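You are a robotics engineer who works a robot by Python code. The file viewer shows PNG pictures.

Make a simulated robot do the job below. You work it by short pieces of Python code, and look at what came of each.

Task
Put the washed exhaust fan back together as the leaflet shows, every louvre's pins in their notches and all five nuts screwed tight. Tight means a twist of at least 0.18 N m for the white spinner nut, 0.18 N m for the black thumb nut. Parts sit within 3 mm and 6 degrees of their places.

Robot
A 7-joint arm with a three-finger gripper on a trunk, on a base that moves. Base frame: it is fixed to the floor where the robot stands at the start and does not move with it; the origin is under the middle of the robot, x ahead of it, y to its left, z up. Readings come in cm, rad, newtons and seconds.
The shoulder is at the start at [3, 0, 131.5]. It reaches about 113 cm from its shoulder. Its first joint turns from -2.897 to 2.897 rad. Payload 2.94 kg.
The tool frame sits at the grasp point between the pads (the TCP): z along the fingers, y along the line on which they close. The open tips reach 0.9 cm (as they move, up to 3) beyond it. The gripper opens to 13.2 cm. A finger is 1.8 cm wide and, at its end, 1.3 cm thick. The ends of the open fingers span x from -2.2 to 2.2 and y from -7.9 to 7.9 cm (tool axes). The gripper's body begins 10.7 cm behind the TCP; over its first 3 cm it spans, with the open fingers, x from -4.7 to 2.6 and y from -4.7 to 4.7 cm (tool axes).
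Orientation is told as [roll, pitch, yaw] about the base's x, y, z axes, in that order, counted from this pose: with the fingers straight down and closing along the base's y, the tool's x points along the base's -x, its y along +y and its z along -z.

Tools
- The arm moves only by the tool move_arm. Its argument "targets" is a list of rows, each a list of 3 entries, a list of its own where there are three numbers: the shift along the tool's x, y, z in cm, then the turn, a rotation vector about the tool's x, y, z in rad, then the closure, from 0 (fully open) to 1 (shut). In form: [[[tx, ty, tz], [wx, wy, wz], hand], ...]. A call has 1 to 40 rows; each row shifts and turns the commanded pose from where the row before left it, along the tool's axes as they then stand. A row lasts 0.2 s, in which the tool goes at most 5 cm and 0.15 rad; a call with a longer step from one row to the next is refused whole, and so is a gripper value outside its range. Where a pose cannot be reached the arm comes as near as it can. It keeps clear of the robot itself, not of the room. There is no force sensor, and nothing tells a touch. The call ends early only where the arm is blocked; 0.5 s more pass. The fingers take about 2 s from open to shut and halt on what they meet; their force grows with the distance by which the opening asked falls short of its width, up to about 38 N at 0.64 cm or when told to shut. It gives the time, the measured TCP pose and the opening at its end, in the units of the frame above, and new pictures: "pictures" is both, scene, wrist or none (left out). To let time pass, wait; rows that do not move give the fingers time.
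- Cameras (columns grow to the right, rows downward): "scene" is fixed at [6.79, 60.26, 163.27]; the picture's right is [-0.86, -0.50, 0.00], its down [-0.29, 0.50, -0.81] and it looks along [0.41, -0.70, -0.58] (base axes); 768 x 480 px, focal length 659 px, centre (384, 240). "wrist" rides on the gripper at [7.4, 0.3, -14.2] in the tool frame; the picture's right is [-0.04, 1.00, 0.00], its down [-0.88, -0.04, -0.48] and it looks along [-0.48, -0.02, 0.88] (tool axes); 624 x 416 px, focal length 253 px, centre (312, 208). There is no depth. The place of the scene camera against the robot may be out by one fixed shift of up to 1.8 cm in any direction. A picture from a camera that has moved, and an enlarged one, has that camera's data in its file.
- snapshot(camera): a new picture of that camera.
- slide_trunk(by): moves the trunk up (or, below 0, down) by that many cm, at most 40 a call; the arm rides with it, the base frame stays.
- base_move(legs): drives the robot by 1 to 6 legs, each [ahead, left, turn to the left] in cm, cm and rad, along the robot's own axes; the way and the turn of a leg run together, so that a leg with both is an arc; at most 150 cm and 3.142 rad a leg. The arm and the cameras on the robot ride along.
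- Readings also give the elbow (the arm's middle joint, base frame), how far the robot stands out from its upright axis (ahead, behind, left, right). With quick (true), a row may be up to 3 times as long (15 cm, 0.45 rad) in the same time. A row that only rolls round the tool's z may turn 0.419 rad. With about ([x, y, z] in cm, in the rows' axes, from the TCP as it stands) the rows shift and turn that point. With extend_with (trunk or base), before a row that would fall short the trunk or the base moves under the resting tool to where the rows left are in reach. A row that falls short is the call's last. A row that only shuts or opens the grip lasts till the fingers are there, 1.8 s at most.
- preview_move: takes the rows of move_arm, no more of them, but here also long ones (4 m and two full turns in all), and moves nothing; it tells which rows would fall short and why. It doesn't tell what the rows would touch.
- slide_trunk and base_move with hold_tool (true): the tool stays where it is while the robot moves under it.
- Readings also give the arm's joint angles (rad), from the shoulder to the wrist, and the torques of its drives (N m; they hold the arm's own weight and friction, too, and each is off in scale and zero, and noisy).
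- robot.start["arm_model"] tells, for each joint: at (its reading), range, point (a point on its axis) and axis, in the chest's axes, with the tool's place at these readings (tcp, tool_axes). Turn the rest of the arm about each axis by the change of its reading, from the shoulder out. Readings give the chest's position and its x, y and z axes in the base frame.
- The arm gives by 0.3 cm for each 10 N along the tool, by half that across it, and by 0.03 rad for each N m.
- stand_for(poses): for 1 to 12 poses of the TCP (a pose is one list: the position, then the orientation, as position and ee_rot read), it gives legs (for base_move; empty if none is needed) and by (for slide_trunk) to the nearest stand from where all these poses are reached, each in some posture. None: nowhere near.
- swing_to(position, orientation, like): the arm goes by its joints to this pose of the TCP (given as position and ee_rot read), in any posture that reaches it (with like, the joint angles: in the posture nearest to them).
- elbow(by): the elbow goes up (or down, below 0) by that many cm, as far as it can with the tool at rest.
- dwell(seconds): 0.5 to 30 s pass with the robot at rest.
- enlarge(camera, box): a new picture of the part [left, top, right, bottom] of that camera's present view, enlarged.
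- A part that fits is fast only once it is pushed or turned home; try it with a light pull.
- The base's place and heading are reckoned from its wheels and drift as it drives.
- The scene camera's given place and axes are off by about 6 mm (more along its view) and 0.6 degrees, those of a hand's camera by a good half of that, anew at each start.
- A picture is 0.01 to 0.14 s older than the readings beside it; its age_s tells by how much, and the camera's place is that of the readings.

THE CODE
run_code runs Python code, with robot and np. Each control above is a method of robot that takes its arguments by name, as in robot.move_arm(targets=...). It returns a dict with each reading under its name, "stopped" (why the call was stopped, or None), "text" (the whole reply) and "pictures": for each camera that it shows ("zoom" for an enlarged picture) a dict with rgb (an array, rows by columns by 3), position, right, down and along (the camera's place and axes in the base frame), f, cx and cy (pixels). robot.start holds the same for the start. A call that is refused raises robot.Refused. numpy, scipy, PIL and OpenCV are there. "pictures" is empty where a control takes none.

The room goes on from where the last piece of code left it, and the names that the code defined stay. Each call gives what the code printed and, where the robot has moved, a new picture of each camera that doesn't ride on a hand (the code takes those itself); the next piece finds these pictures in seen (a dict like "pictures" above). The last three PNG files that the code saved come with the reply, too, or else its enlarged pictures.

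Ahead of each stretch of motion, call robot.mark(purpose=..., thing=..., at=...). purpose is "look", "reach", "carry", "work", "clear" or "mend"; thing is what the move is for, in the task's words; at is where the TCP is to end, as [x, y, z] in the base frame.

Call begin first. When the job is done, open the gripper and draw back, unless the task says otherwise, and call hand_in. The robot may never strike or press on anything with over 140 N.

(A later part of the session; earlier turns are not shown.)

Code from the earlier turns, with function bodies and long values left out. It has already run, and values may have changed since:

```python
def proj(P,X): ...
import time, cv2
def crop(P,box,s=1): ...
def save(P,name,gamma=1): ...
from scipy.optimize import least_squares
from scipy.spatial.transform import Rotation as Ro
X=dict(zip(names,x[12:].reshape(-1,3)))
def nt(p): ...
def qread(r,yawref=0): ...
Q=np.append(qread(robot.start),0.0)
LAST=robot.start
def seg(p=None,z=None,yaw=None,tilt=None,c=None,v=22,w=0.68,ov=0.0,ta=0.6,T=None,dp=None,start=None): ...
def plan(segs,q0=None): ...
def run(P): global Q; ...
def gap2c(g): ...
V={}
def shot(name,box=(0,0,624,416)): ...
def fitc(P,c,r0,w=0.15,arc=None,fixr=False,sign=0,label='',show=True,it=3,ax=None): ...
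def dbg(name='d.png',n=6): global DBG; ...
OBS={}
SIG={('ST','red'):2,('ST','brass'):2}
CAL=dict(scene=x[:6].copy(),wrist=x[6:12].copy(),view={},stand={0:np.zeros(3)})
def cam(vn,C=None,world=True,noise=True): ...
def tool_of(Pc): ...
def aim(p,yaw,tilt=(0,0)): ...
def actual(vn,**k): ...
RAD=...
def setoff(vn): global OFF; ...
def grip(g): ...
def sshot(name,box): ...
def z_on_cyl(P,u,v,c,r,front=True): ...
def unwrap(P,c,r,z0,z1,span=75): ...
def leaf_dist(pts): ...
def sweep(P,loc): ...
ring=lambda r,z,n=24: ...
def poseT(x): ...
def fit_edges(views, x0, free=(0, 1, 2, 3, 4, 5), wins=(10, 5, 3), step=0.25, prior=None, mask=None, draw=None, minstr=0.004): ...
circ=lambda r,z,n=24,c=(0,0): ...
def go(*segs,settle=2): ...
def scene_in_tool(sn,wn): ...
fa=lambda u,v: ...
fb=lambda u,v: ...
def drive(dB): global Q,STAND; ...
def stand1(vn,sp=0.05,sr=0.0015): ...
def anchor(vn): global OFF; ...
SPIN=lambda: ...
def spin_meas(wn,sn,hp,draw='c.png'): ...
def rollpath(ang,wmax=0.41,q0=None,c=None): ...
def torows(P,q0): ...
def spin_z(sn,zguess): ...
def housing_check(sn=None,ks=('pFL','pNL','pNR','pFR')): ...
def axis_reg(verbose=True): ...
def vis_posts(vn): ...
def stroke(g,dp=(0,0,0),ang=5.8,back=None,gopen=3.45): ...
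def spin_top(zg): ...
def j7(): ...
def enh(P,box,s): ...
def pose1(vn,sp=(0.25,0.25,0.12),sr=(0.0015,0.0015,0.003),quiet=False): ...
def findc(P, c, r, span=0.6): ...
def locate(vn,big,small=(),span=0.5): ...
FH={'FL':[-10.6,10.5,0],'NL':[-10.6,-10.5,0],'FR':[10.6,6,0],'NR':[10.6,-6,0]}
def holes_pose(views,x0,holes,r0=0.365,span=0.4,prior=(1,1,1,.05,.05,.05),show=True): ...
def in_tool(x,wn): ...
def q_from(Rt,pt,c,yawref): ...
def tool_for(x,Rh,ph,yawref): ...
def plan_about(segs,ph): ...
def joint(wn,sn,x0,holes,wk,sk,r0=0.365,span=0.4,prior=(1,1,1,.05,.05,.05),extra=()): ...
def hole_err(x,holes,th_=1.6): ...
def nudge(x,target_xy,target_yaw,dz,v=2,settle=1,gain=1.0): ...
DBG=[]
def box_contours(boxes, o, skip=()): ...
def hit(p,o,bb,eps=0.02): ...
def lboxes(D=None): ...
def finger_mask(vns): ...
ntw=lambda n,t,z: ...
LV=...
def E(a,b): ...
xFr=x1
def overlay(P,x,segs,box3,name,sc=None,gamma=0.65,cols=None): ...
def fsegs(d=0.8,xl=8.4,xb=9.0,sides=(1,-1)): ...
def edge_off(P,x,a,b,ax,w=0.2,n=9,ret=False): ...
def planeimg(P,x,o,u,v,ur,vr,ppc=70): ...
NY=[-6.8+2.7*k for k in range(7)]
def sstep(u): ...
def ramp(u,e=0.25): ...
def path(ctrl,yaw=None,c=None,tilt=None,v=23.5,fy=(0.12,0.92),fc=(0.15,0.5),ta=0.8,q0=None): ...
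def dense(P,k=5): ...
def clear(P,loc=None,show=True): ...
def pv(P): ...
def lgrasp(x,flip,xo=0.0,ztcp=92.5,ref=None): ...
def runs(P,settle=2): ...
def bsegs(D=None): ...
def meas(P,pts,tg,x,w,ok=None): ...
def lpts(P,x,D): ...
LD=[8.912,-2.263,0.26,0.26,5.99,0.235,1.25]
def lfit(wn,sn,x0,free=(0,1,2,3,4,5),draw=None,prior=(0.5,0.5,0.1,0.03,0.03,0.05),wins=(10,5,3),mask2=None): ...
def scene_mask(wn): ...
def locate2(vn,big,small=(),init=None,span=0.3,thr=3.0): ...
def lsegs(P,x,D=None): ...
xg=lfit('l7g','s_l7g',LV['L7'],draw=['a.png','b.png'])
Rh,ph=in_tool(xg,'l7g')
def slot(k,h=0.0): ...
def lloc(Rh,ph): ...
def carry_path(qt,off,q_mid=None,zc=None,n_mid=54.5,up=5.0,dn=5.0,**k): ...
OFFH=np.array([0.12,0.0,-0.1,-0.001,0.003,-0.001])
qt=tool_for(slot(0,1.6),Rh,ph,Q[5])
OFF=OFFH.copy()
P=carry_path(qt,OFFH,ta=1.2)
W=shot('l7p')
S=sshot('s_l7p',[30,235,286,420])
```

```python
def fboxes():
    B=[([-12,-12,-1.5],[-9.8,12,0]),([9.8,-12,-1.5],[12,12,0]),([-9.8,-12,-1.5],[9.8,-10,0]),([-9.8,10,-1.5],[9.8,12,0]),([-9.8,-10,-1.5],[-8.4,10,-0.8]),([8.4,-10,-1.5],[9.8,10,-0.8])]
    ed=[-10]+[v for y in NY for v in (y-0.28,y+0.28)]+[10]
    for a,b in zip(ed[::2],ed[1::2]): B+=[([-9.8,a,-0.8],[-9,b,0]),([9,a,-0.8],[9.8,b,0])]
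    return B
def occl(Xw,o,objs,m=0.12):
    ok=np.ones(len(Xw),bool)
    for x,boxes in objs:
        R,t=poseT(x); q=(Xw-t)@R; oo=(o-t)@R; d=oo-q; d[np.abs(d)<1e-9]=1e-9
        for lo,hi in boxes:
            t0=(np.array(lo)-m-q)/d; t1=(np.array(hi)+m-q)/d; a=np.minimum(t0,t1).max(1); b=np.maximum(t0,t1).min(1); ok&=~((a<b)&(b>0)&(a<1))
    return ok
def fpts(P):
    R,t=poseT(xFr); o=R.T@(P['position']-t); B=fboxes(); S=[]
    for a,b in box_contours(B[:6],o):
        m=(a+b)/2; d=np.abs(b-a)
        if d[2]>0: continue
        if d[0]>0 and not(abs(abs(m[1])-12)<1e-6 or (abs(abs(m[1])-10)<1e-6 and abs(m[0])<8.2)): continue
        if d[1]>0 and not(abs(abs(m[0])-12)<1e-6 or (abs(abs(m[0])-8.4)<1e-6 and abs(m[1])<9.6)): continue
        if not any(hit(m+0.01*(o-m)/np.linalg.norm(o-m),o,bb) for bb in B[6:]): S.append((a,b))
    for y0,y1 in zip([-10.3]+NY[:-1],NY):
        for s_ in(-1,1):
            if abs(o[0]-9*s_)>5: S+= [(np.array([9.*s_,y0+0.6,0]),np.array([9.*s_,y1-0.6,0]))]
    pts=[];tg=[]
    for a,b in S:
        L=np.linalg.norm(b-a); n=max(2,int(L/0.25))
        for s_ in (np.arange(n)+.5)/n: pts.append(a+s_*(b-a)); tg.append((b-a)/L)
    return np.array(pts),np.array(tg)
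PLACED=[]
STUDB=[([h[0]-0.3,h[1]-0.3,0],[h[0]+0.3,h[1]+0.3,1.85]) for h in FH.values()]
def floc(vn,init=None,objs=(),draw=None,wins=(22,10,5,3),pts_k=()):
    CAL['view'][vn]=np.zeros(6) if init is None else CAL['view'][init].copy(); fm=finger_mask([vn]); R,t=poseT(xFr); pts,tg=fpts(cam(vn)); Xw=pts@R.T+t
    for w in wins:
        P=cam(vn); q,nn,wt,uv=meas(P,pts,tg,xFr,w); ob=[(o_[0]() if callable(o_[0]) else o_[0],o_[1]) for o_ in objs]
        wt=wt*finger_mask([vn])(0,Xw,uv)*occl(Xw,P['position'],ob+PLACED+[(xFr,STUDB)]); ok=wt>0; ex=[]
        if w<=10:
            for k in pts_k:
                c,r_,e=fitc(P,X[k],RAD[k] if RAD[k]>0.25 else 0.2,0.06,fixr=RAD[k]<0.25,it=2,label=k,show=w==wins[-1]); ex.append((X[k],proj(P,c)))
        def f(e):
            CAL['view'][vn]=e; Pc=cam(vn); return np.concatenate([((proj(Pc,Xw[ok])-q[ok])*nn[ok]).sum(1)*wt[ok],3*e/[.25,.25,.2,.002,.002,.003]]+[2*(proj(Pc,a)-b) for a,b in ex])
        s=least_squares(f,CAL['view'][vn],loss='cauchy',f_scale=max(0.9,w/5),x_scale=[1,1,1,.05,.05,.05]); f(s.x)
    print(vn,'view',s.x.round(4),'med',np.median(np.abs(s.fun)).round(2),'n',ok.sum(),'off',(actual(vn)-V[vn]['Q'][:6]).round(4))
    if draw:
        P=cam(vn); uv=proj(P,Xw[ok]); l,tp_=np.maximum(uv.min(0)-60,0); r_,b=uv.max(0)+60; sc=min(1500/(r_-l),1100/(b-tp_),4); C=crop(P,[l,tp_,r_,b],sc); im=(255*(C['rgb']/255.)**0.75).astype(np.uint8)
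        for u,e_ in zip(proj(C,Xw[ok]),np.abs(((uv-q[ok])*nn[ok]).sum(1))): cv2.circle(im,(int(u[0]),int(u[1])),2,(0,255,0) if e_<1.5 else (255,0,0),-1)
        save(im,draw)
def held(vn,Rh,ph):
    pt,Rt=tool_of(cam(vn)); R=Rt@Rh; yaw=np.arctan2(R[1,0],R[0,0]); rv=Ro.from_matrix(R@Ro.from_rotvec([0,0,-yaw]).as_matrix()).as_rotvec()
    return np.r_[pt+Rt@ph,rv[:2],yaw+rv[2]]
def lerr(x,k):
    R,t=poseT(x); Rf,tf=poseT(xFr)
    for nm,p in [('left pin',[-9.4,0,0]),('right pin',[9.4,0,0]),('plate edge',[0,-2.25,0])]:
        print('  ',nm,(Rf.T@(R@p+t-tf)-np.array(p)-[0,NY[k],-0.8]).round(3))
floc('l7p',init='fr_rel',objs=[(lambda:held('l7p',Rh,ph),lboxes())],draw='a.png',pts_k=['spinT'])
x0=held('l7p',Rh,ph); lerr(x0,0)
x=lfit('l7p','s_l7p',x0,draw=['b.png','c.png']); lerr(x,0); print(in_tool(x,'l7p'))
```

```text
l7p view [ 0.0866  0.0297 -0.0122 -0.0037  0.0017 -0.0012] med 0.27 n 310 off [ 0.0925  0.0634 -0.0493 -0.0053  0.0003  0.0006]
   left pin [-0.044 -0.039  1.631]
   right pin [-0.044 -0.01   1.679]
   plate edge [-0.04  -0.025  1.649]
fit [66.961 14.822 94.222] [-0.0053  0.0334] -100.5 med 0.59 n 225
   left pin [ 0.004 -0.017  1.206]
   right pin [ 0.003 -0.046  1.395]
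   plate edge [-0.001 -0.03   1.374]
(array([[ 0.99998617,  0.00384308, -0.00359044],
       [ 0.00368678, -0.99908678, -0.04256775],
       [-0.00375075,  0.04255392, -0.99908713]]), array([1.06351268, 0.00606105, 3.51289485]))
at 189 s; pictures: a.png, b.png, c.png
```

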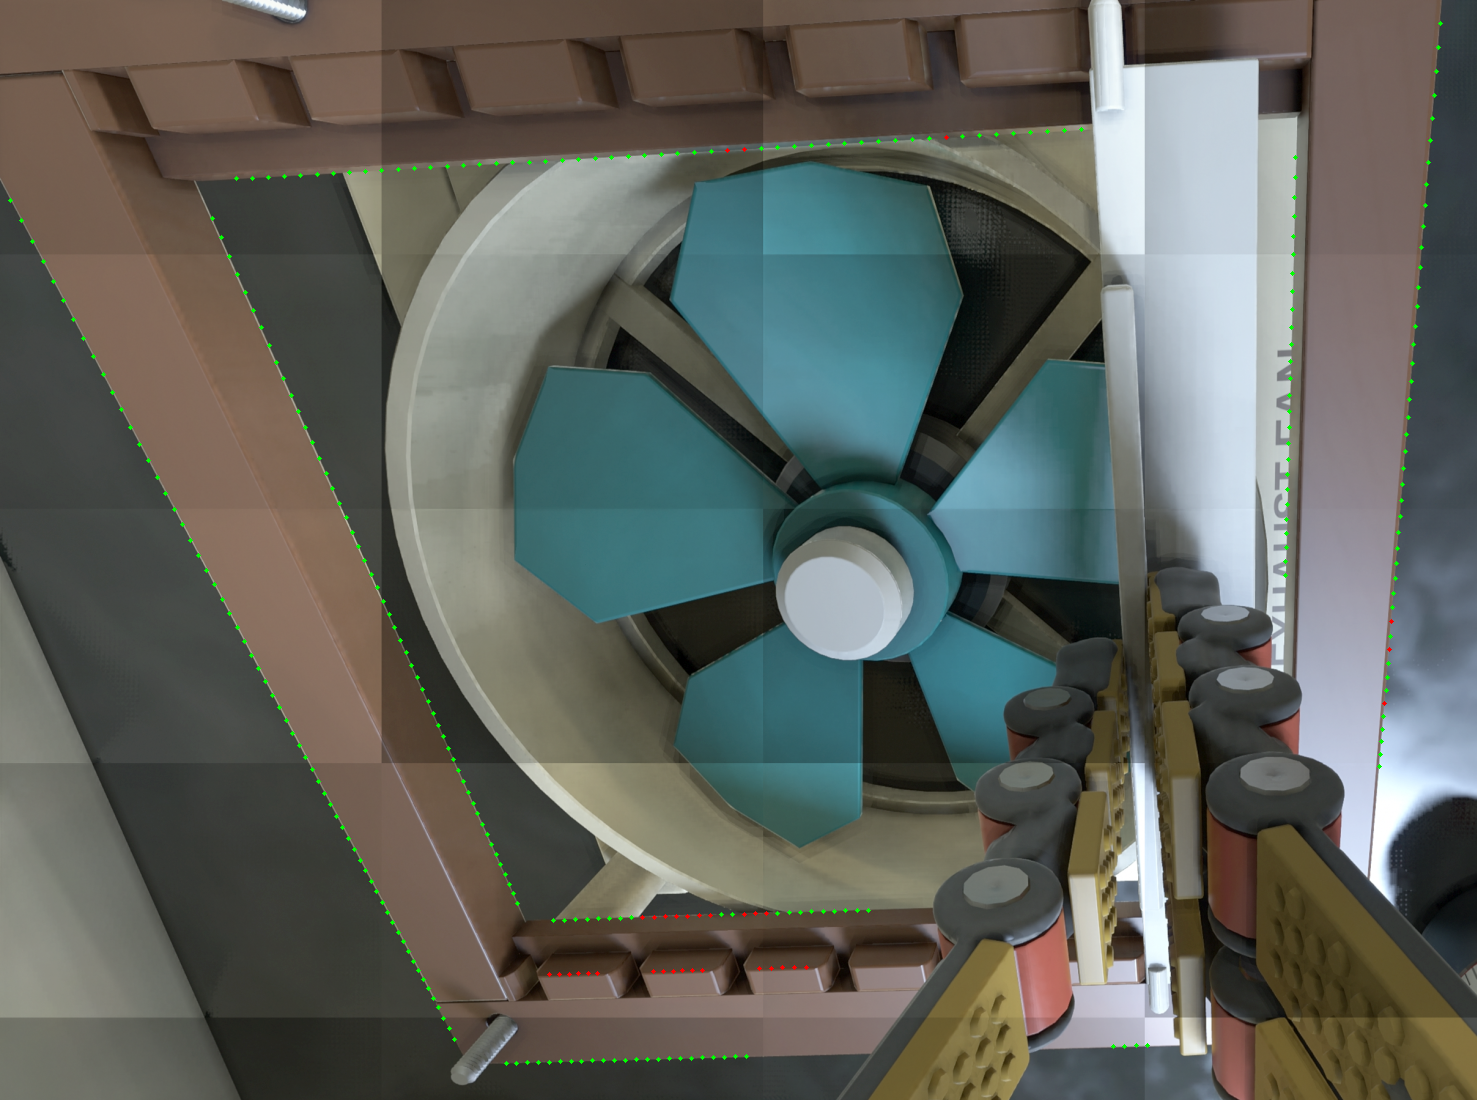

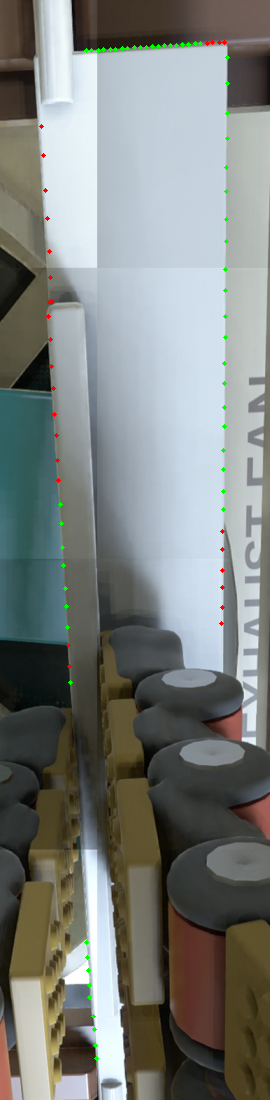

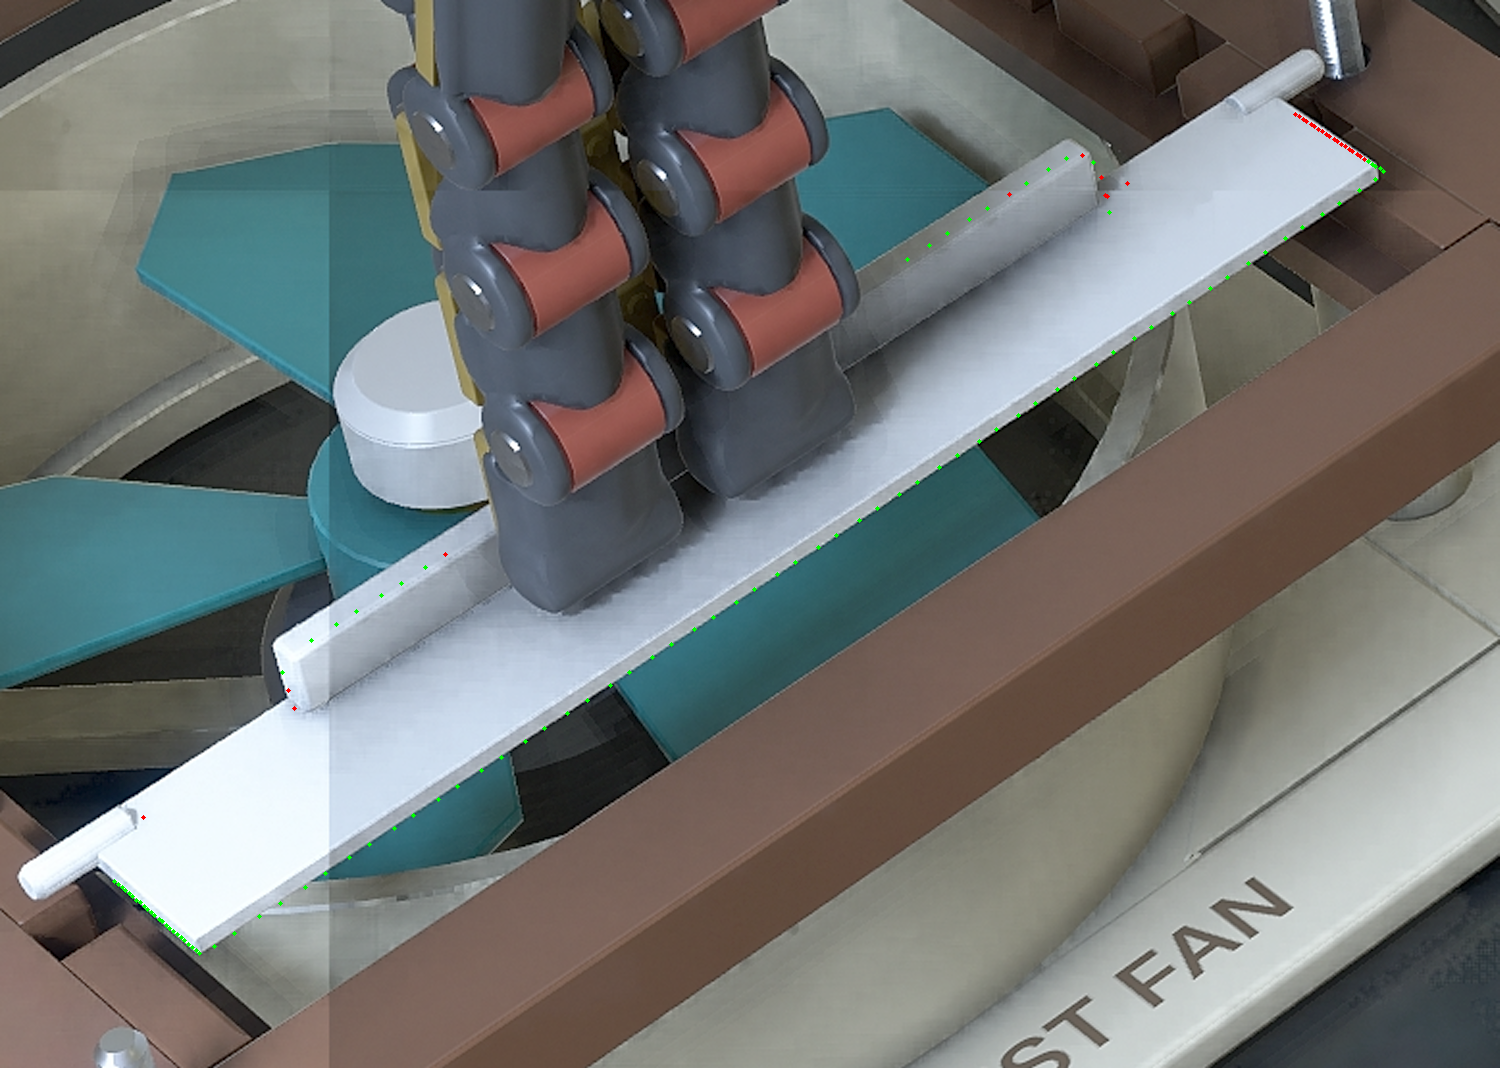

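```python
lsegs_top=lsegs
def lsegs_sil(P,x,D=None):
    R,t=poseT(x); o=R.T@(P['position']-t); B=lboxes(D); S_=box_contours(B,o,skip=[(1,'bottom')])
    def ispin(s_): m=(s_[0]+s_[1])/2; return abs(m[0])>B[0][1][0]-0.55 and m[1]>-0.3
    return [s_ for s_ in S_ if not ispin(s_)]
def lfit(wn,sn,x0,free=(0,1,2,3,4,5),draw=None,prior=(0.3,0.3,0.1,0.01,0.01,0.02),wins=(5,3,2),mode='top',objs=()):
    vns=[wn]+([sn] if sn else []); fm=finger_mask([wn]); fm2=scene_mask(wn)
    def m(vi,Xw,uv):
        ok=fm(0,Xw,uv) if vi==0 else fm2(Xw,cam(sn)['position'])
        return ok&occl(Xw,cam(vns[vi])['position'],objs,0.03)
    return fit_edges([(cam(v),(lsegs_top if (mode=='top' or i==0) else lsegs_sil)(cam(v),x0)) for i,v in enumerate(vns)],x0,free=free,wins=wins,mask=m,draw=draw,prior=np.array(prior))
x=lfit('l7p','s_l7p',x0,draw=['b.png','c.png'],mode='sil'); lerr(x,0); print(in_tool(x,'l7p'))
x1=lfit('l7p',None,x0,free=(0,1,5)); lerr(x1,0)
overlay(cam('l7p'),xFr,fsegs(sides=(1,)),[[8,-10.5,-1],[10,-10.5,0],[8,-2,-1],[10,-2,0]],'a.png')
```

```text
fit [66.985 14.863 94.557] [-0.0052 -0.001 ] -100.35 med 0.27 n 203
   left pin [-0.04  -0.023  1.601]
   right pin [-0.04  -0.005  1.67 ]
   plate edge [-0.038 -0.014  1.633]
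(array([[ 0.99999573,  0.00125251,  0.00263933],
       [ 0.00127569, -0.99996047, -0.00879967],
       [ 0.00262821,  0.008803  , -0.9999578 ]]), array([ 1.02196671, -0.01444472,  3.17807847]))
fit [66.985 14.864 94.577] [-0.0043 -0.0027] -100.33 med 0.27 n 90
   left pin [-0.042 -0.026  1.631]
   right pin [-0.042 -0.003  1.679]
   plate edge [-0.039 -0.014  1.649]
at 189 s; pictures: b.png, c.png, a.png
```

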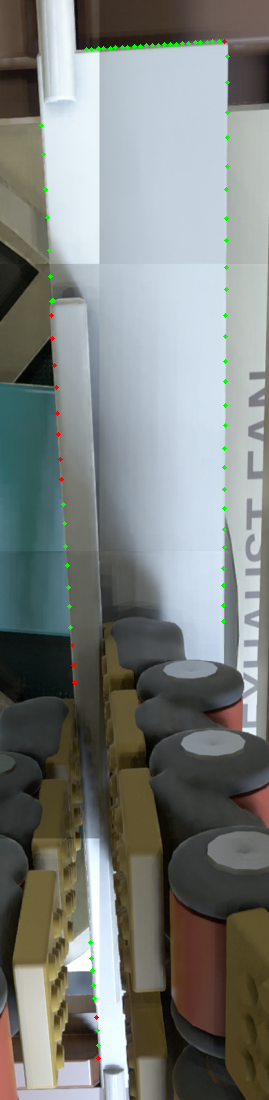

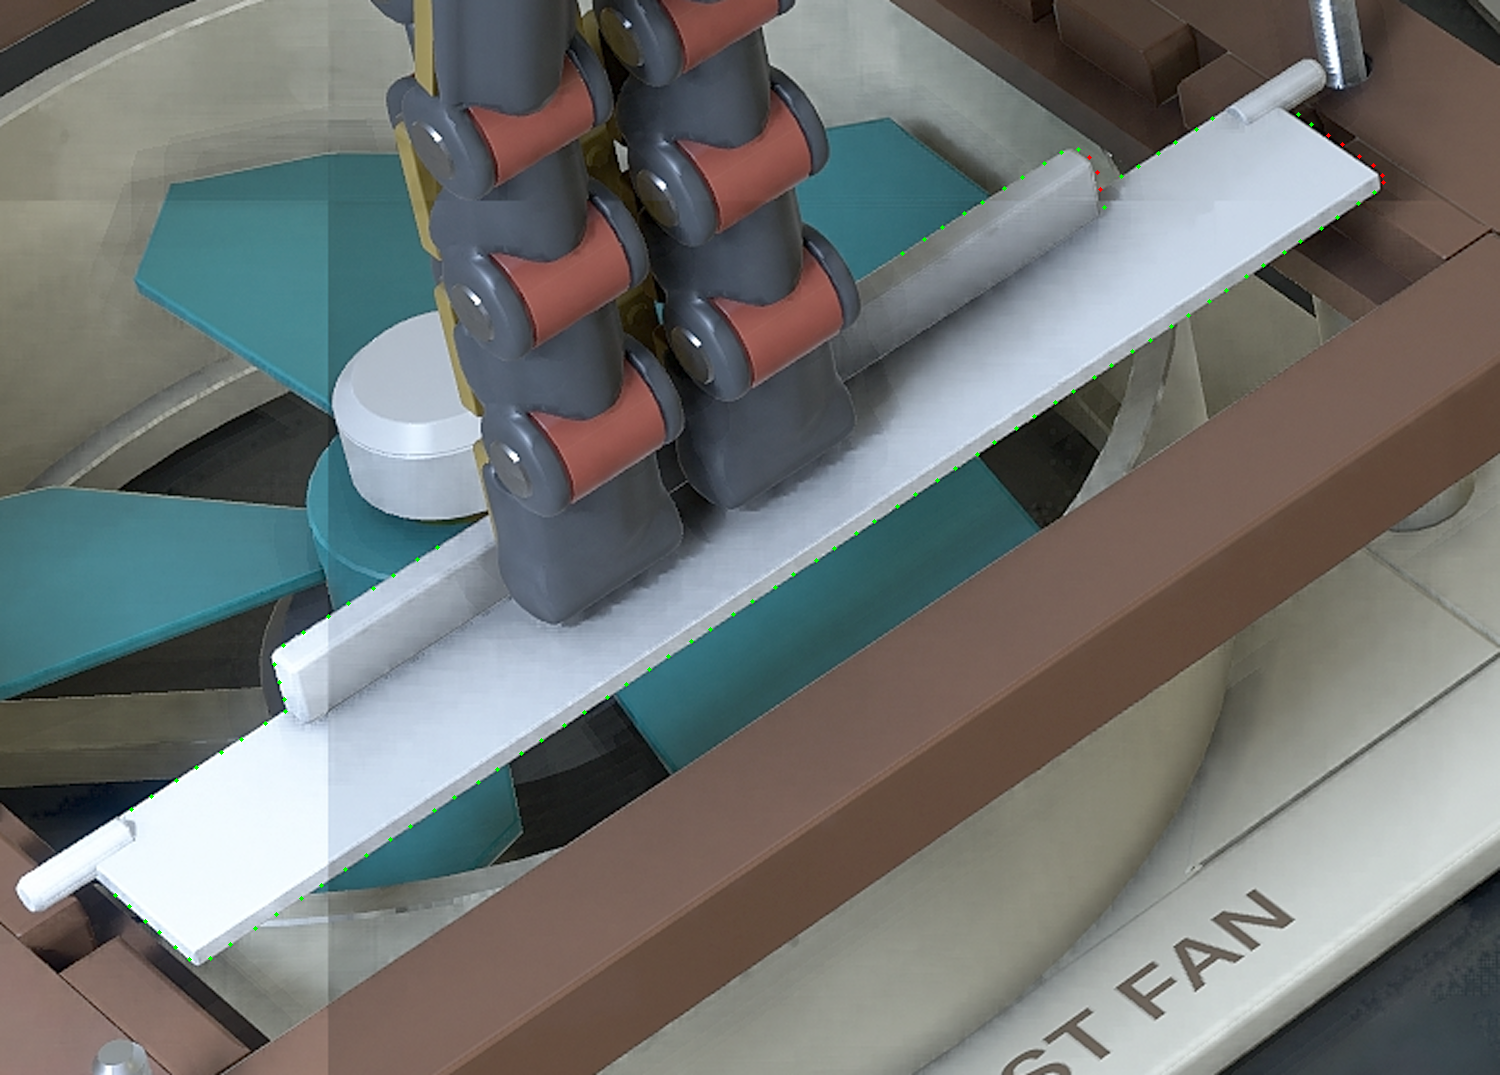

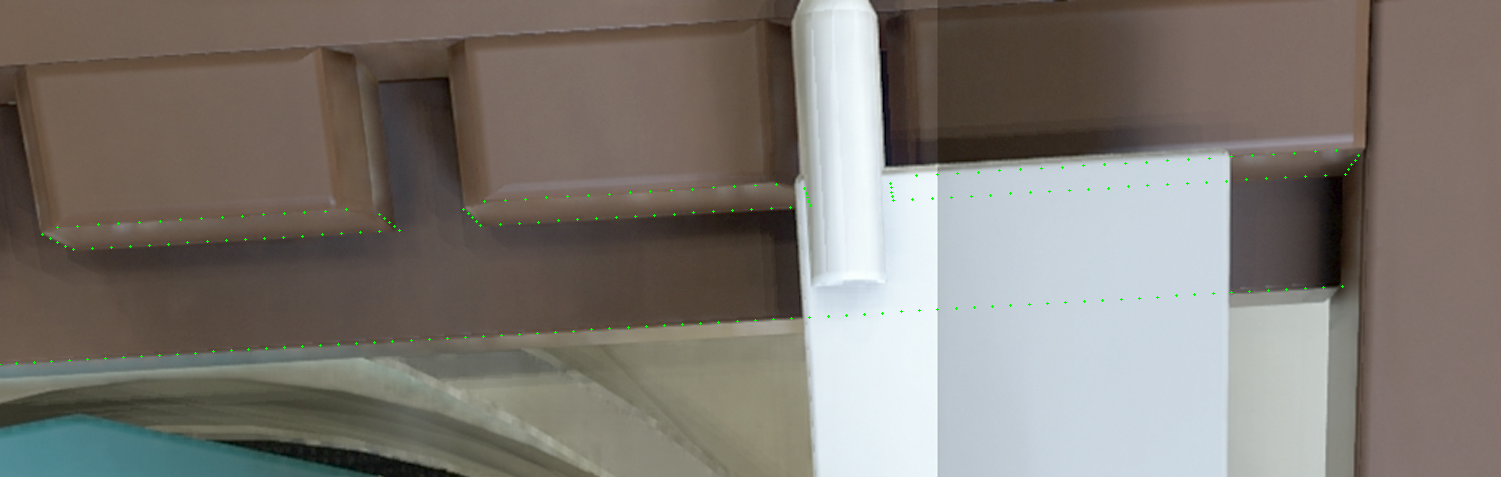

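```python
def lower(x,k,h=0.03,v=3):
    tg=slot(k); dy=(tg[5]-x[5]+np.pi)%(2*np.pi)-np.pi; c=np.array(x[:3]); tcp=Q[:3]+OFF[:3]; Rz=Ro.from_rotvec([0,0,dy]).as_matrix()
    dp=Rz@(tcp-c)+c-tcp+tg[:3]-c; dz=dp[2]+h; dp[2]=0; print('corr',dp.round(3),round(dy,4),'dz',round(dz,2)); e0=qread(LAST,Q[5])-Q[:6]
    go(seg(dp=dp,yaw=Q[5]+dy,v=2),seg(dp=[0,0,dz],v=v,start=0.0 if np.linalg.norm(dp)<0.08 else 0.3),settle=0)
    e1=qread(LAST,Q[5])-Q[:6]; print('change of error',(e1-e0).round(3)); return e1-e0
setoff('l7p'); Rh,ph=in_tool(x,'l7p')
de=lower(x,0)
W=shot('l7d'); S=sshot('s_l7d',[30,235,286,420]); save(crop(S,[500,300,1500,1000],1.5),'b.png',0.8); save(crop(W,[1300,0,2500,700],1.2),'a.png',0.8)
floc('l7d',init='l7p',objs=[(lambda:held('l7d',Rh,ph),lboxes())],pts_k=['spinT'])
x0=held('l7d',Rh,ph); lerr(x0,0); x=lfit('l7d','s_l7d',x0,mode='sil',objs=[(xFr,fboxes()[:4]+fboxes()[6:])]); lerr(x,0)
```

```text
OFF [ 0.0925  0.0634 -0.0493 -0.0053  0.0003  0.0006]
corr [ 0.009 -0.045  0.   ] -0.0009 dz -1.61
t 190.7 pos [67.29 16.14 96.11] err [ 0.25  0.35 -0.06] [-0.0034 -0.0034 -0.0009] gap 0.46 stop None
   J [-0.445, 0.841, 0.349, 0.942, -0.014, 0.993, -0.944] tau [0.3, -38.98, -24.75, -12.65, -0.08, 0.06, -0.02] chest [-5.03, -16.02, 122.53]
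change of error [ 0.031  0.145 -0.015  0.001  0.001 -0.   ]
l7d view [ 0.0189 -0.0196  0.1576 -0.0022  0.0036  0.0013] med 0.26 n 295 off [ 0.1138  0.1022 -0.097  -0.0043 -0.0001  0.0013]
   left pin [-0.045  0.009 -0.044]
   right pin [-0.045  0.022  0.006]
   plate edge [-0.044  0.015 -0.022]
fit [67.021 14.868 92.93 ] [-0.002   0.0055] -100.31 med 0.26 n 197
   left pin [-0.054  0.003 -0.008]
   right pin [-0.054  0.034  0.025]
   plate edge [-0.051  0.019  0.022]
at 191 s; pictures: scene, b.png, a.png
```

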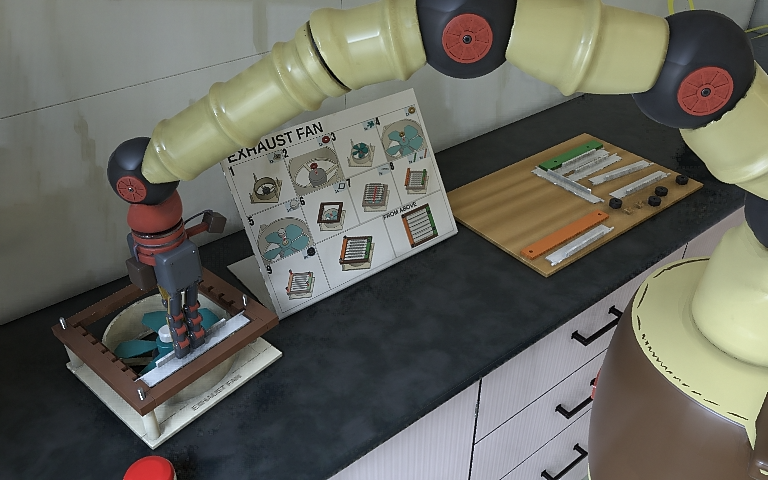

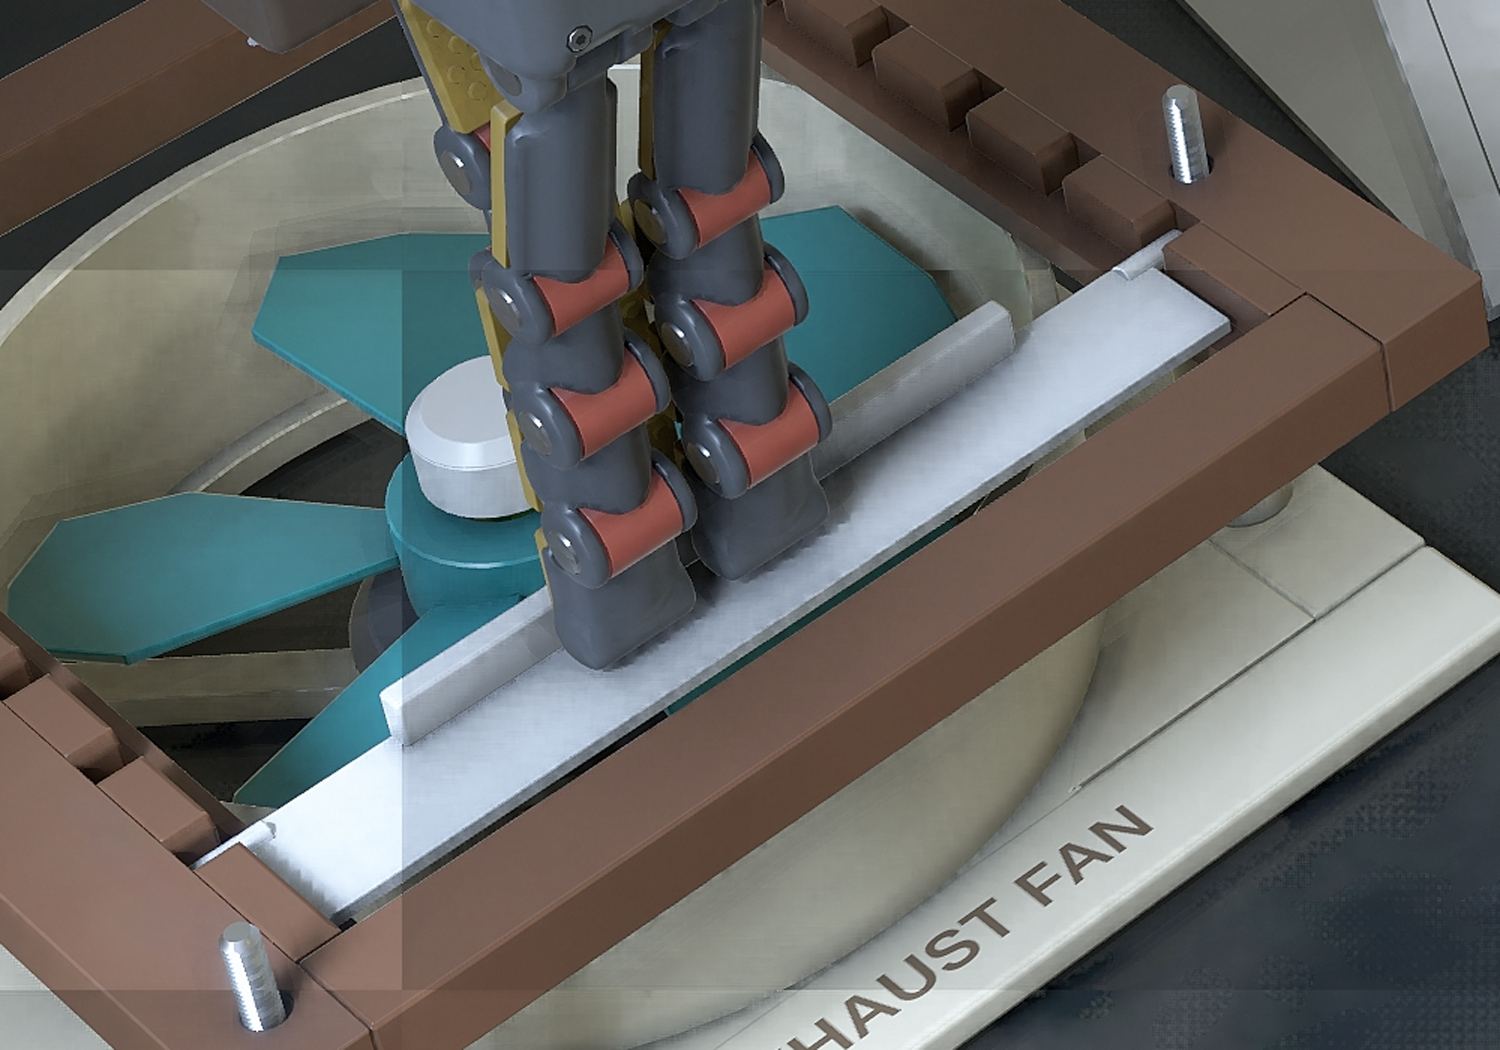

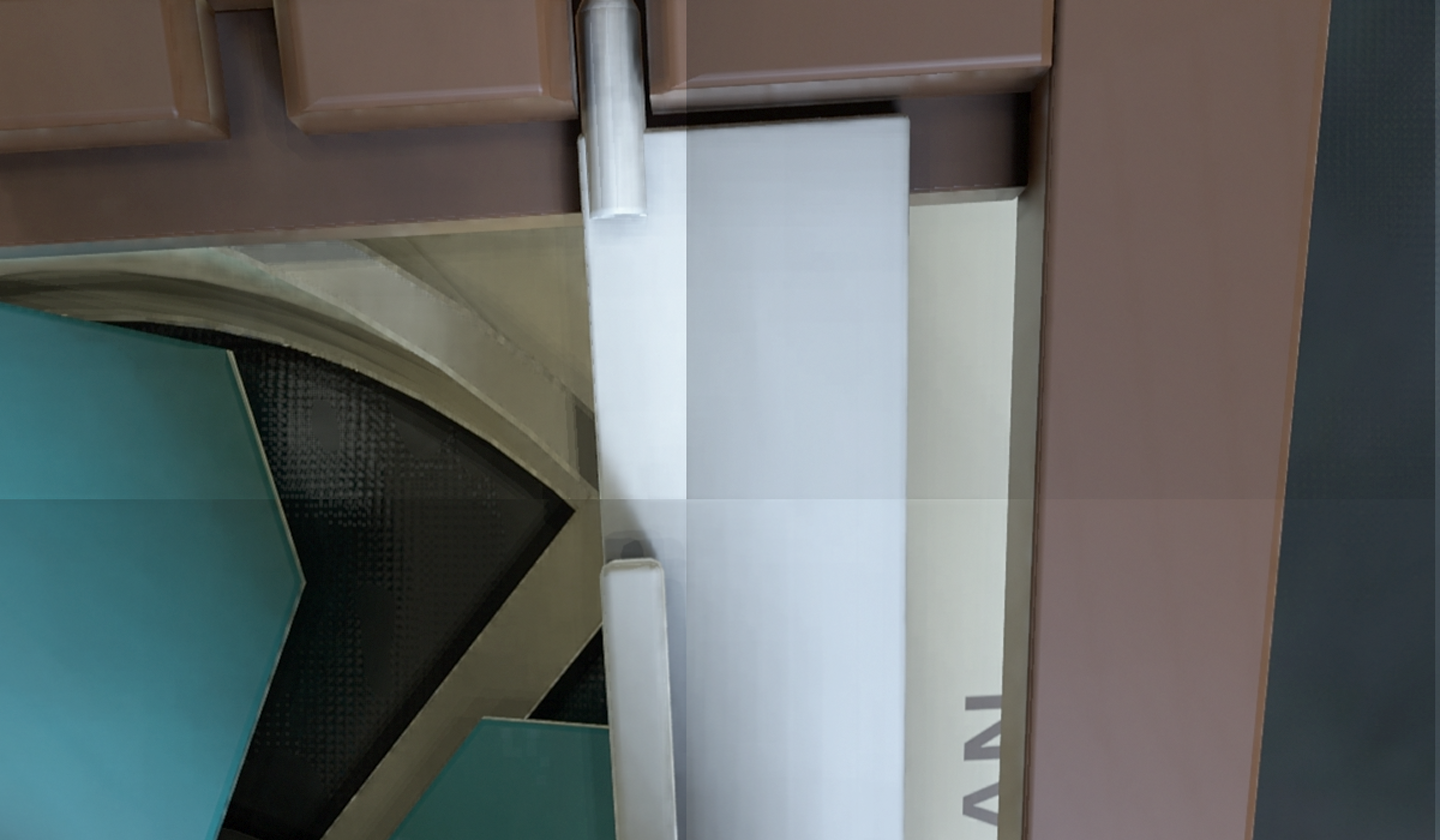

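```python
PLACED.append((x.copy(),lboxes()))
def reach_path(p,yw,off,n_mid=55,c=None,up=4.0,**k):
    q=Q[:3]; pe=p-off[:3]; n0,t0,_=nt(q); n1,t1,_=nt(pe); zc=101.3
    C=[q+[0,0,up*0.6],[q[0],q[1],zc+0.5],ntw(n_mid,min(21,t0-12),zc+0.3),ntw(min(n_mid,0.5*(n_mid+n1)),-15,zc-2),pe+ntw(-0.28*max(n1-n_mid,0),min(14,0.4*(-15-t1)),4.5),pe+[0,0,4],pe]
    return path(C,yaw=yw-off[5],tilt=-off[3:5],c=c,**k)
def release(g,thing):
    robot.mark(purpose='clear',thing=thing,at=[float(v) for v in Q[:3]+OFF[:3]]); run(grip(g))
OFFT=np.array([0.03,0.07,0.25,0.0,-0.002,0.0])
p,yw=lgrasp(LV['L5'],True,0.0,92.0,Q[5])
P=reach_path(p,yw,OFFT,ta=1.0); clear(P); pv(P)
```

```text
28 rows; leaflet 6.64 studs {'sFL': 16.52, 'sNL': 7.31, 'sFR': 12.83, 'sNR': 3.16}
[[56.9, 38.8, 96.3, 79.6], [56.9, 38.2, 99.6, 79.6], [56.1, 30.5, 101.5, 79.5], [55.4, 21.1, 101.4, 78.5], [55.2, 11.7, 100.9, 77.3], [55.1, 2.3, 100.4, 76.1], [55.4, -7.0, 99.7, 75.0], [55.9, -16.4, 99.0, 73.8], [56.7, -25.7, 98.3, 72.6], [57.7, -35.0, 97.6, 71.5], [58.9, -44.3, 96.8, 70.3], [60.1, -53.6, 96.2, 69.1], [61.1, -61.6, 94.5, 68.5], [61.4, -63.4, 91.9, 68.5]]
every row is in reach
at 191 s; pictures: scene
```

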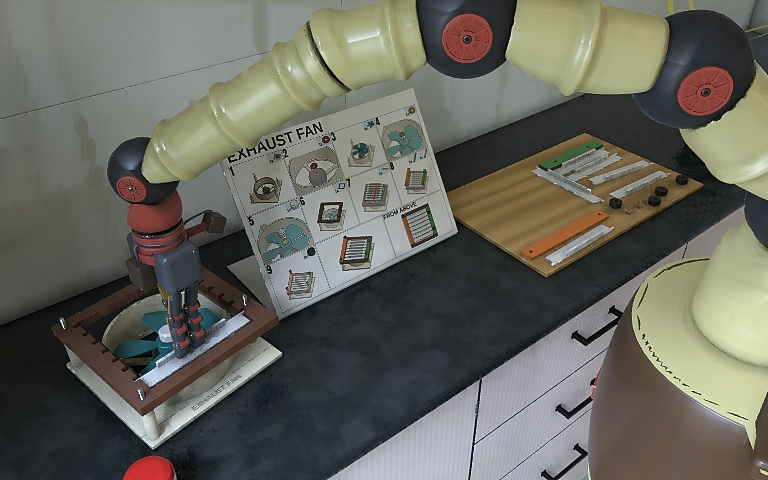

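```python
release(1.6,'louvre')
P=reach_path(p,yw,OFFT,ta=1.0)
robot.mark(purpose='reach',thing='louvre',at=[float(p[0]),float(p[1]),89.2])
runs(P,1)
def tray_look(vn,k,init,marks=('gr1','gr2','nutD','or1','nutC','nutB','nutA','or2'),draw=True):
    W=shot(vn); sshot('s_'+vn,[440,120,696,280]); Pc=cam(vn); fm=finger_mask([vn])
    mk=[m for m in marks if fm(0,X[m][None],proj(Pc,X[m][None]))[0] and (X[m]-Pc['position'])[2]/np.linalg.norm(X[m]-Pc['position'])<-0.5]
    DBG.clear(); locate2(vn,mk,init=init,span=0.35)
    x=lfit(vn,'s_'+vn,LV[k],free=(0,1,5),wins=(6,4,2.5),draw=['a.png',None] if draw else None); print('moved',(x-LV[k]).round(3)); return x
xl=tray_look('l5h','L5','l7h'); save(crop(V['l5h'],[0,0,3744,2496],0.35),'b.png',0.8); dbg()
```

```text
t 191.5 pos [67.45 16.02 96.14] err [ 0.41  0.23 -0.03] [-0.0032 -0.0024  0.0001] gap 1.58 stop None
   J [-0.445, 0.843, 0.349, 0.941, -0.012, 0.995, -0.946] tau [0.7, -38.45, -24.04, -12.47, -0.01, 0.25, -0.08] chest [-5.02, -16.01, 122.53]
t 198.2 pos [ 34.52 -80.77  92.05] err [-0.05  0.43  0.3 ] [-0.0033  0.0004 -0.0052] gap 1.58 stop None
   J [1.037, 0.812, 0.414, 1.016, -0.005, 0.894, -2.232] tau [0.44, -38.41, -24.37, -12.19, 0.09, -0.05, 0.01] chest [-5.24, -16.87, 122.56]
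l5h noise [ 0.1562 -0.1184  0.1373  0.      0.0001 -0.0014] res {'gr2': 0.1, 'nutD': 0.2, 'nutC': 0.3, 'nutB': 0.2, 'nutA': 0.1}
off [ 0.1025  0.1772  0.3091 -0.0027  0.0046 -0.0018]
fit [ 34.613 -81.127  85.85 ] [0. 0.] -111.62 med 0.25 n 258
moved [ 0.008  0.007  0.     0.     0.    -0.002]
at 198 s; pictures: scene, a.png, b.png, d.png
```

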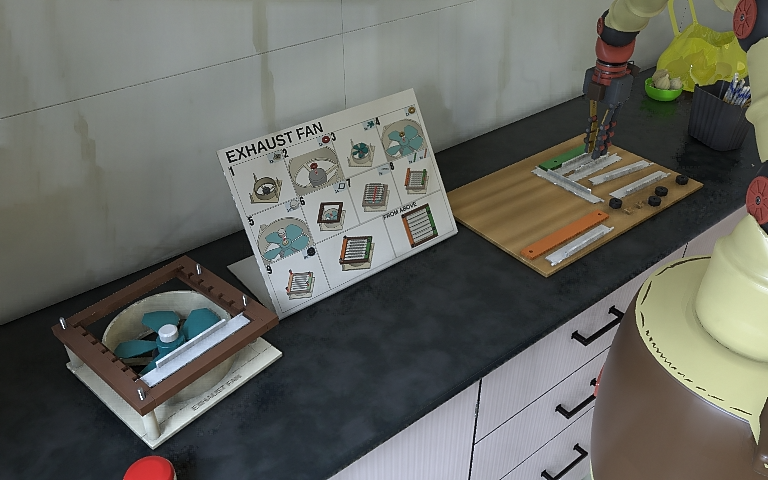

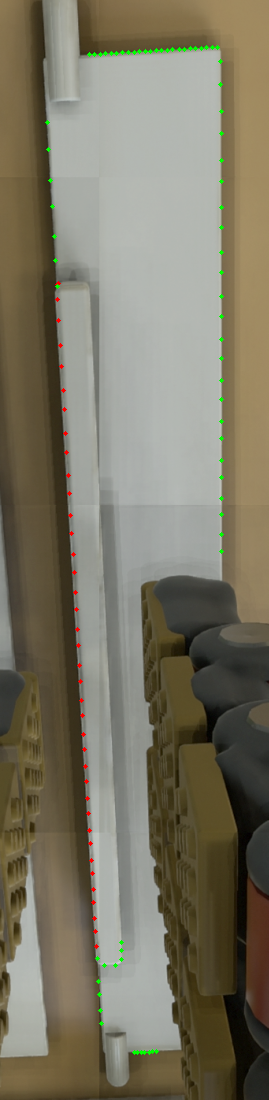

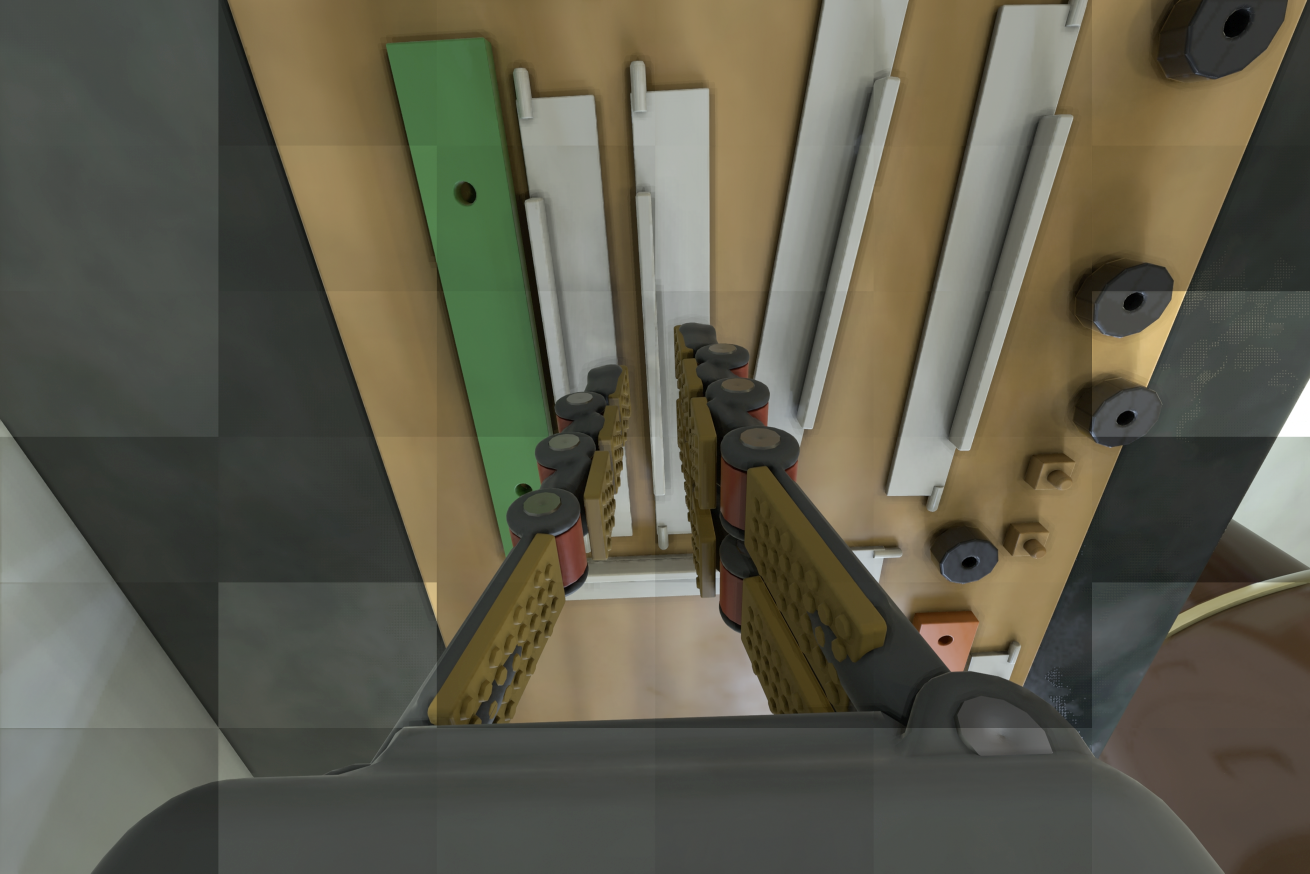

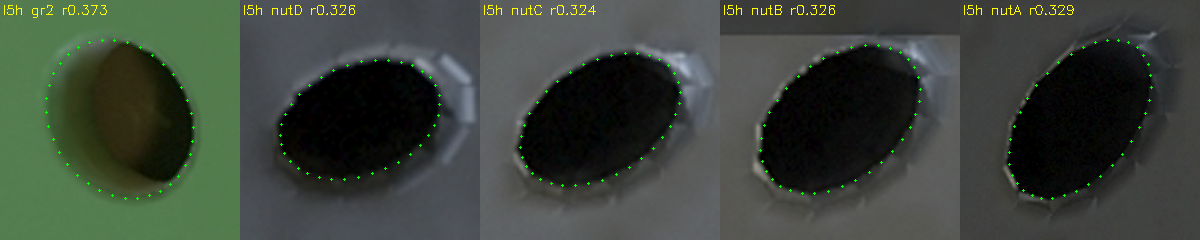

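```python
def take(p,yw,g=0,v=6,tilt=(0,0)):
    a=aim(p,yw,tilt); print('corr',(a['p']-Q[:3]).round(2),round(a['yaw']-Q[5],4))
    P=plan([seg(p=a['p'][:2],yaw=a['yaw'],tilt=a['tilt'],v=3),seg(z=a['p'][2],v=v,start=0.05)]); G=P[-1].copy(); G[6]=gap2c(g) if g>0 else 1.0
    return run(np.vstack([P,P[-1:],G]))
def hand_look(vn,k,init,marks=('gr1','gr2','nutD','or1','nutC','nutB','nutA','or2')):
    W=shot(vn); sshot('s_'+vn,[440,120,696,280]); Pc=cam(vn); fm=finger_mask([vn])
    mk=[m for m in marks if fm(0,X[m][None],proj(Pc,X[m][None]))[0] and (X[m]-Pc['position'])[2]/np.linalg.norm(X[m]-Pc['position'])<-0.45]
    DBG.clear(); locate2(vn,mk,init=init,span=0.35)
    x=lfit(vn,None,LV[k],free=(0,1,5),wins=(12,6,3)); x=lfit(vn,'s_'+vn,x,wins=(4,2.5),draw=['a.png','b.png']); Rh,ph=in_tool(x,vn); print('in hand',ph.round(3),Rh.round(4).tolist(),'tcp',actual(vn).round(3)); return Rh,ph
LV['L5']=xl; setoff('l5h')
p,yw=lgrasp(LV['L5'],True,0.0,89.28,Q[5]); take(p,yw)
Rh,ph=hand_look('l5g','L5','l5h')
```

```text
OFF [ 0.1025  0.1772  0.3091 -0.0027  0.0046 -0.0018]
corr [-0.06 -0.1  -2.78] 0.0001
t 200.3 pos [ 34.51 -80.83  89.24] err [0.01 0.47 0.27] [ 0.001   0.0031 -0.0063] gap 0.49 stop None
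   J [1.042, 0.855, 0.419, 0.993, 0.005, 0.869, -2.243] tau [0.72, -38.57, -25.33, -12.33, 0.04, 0.13, -0.05] chest [-5.23, -16.89, 122.56]
l5g noise [ 0.065  -0.0924 -0.0738 -0.0007  0.0003  0.0001] res {'gr2': 0.1, 'nutD': 0.4, 'nutC': 0.2, 'nutB': 0.3}
off [ 0.0874  0.1775  0.2416  0.0012  0.0047 -0.0019]
fit [ 34.615 -81.13   85.85 ] [0. 0.] -111.75 med 0.45 n 88
fit [ 34.602 -81.123  85.832] [0.0046 0.0113] -111.67 med 0.33 n 224
in hand [ 0.007 -0.018  3.381] [[1.0, 0.0009, -0.0035], [0.0008, -0.9999, -0.0107], [-0.0035, 0.0107, -0.9999]] tcp [ 34.589 -81.123  89.212   0.004   0.      1.193]
at 200 s; pictures: scene, a.png, b.png
```

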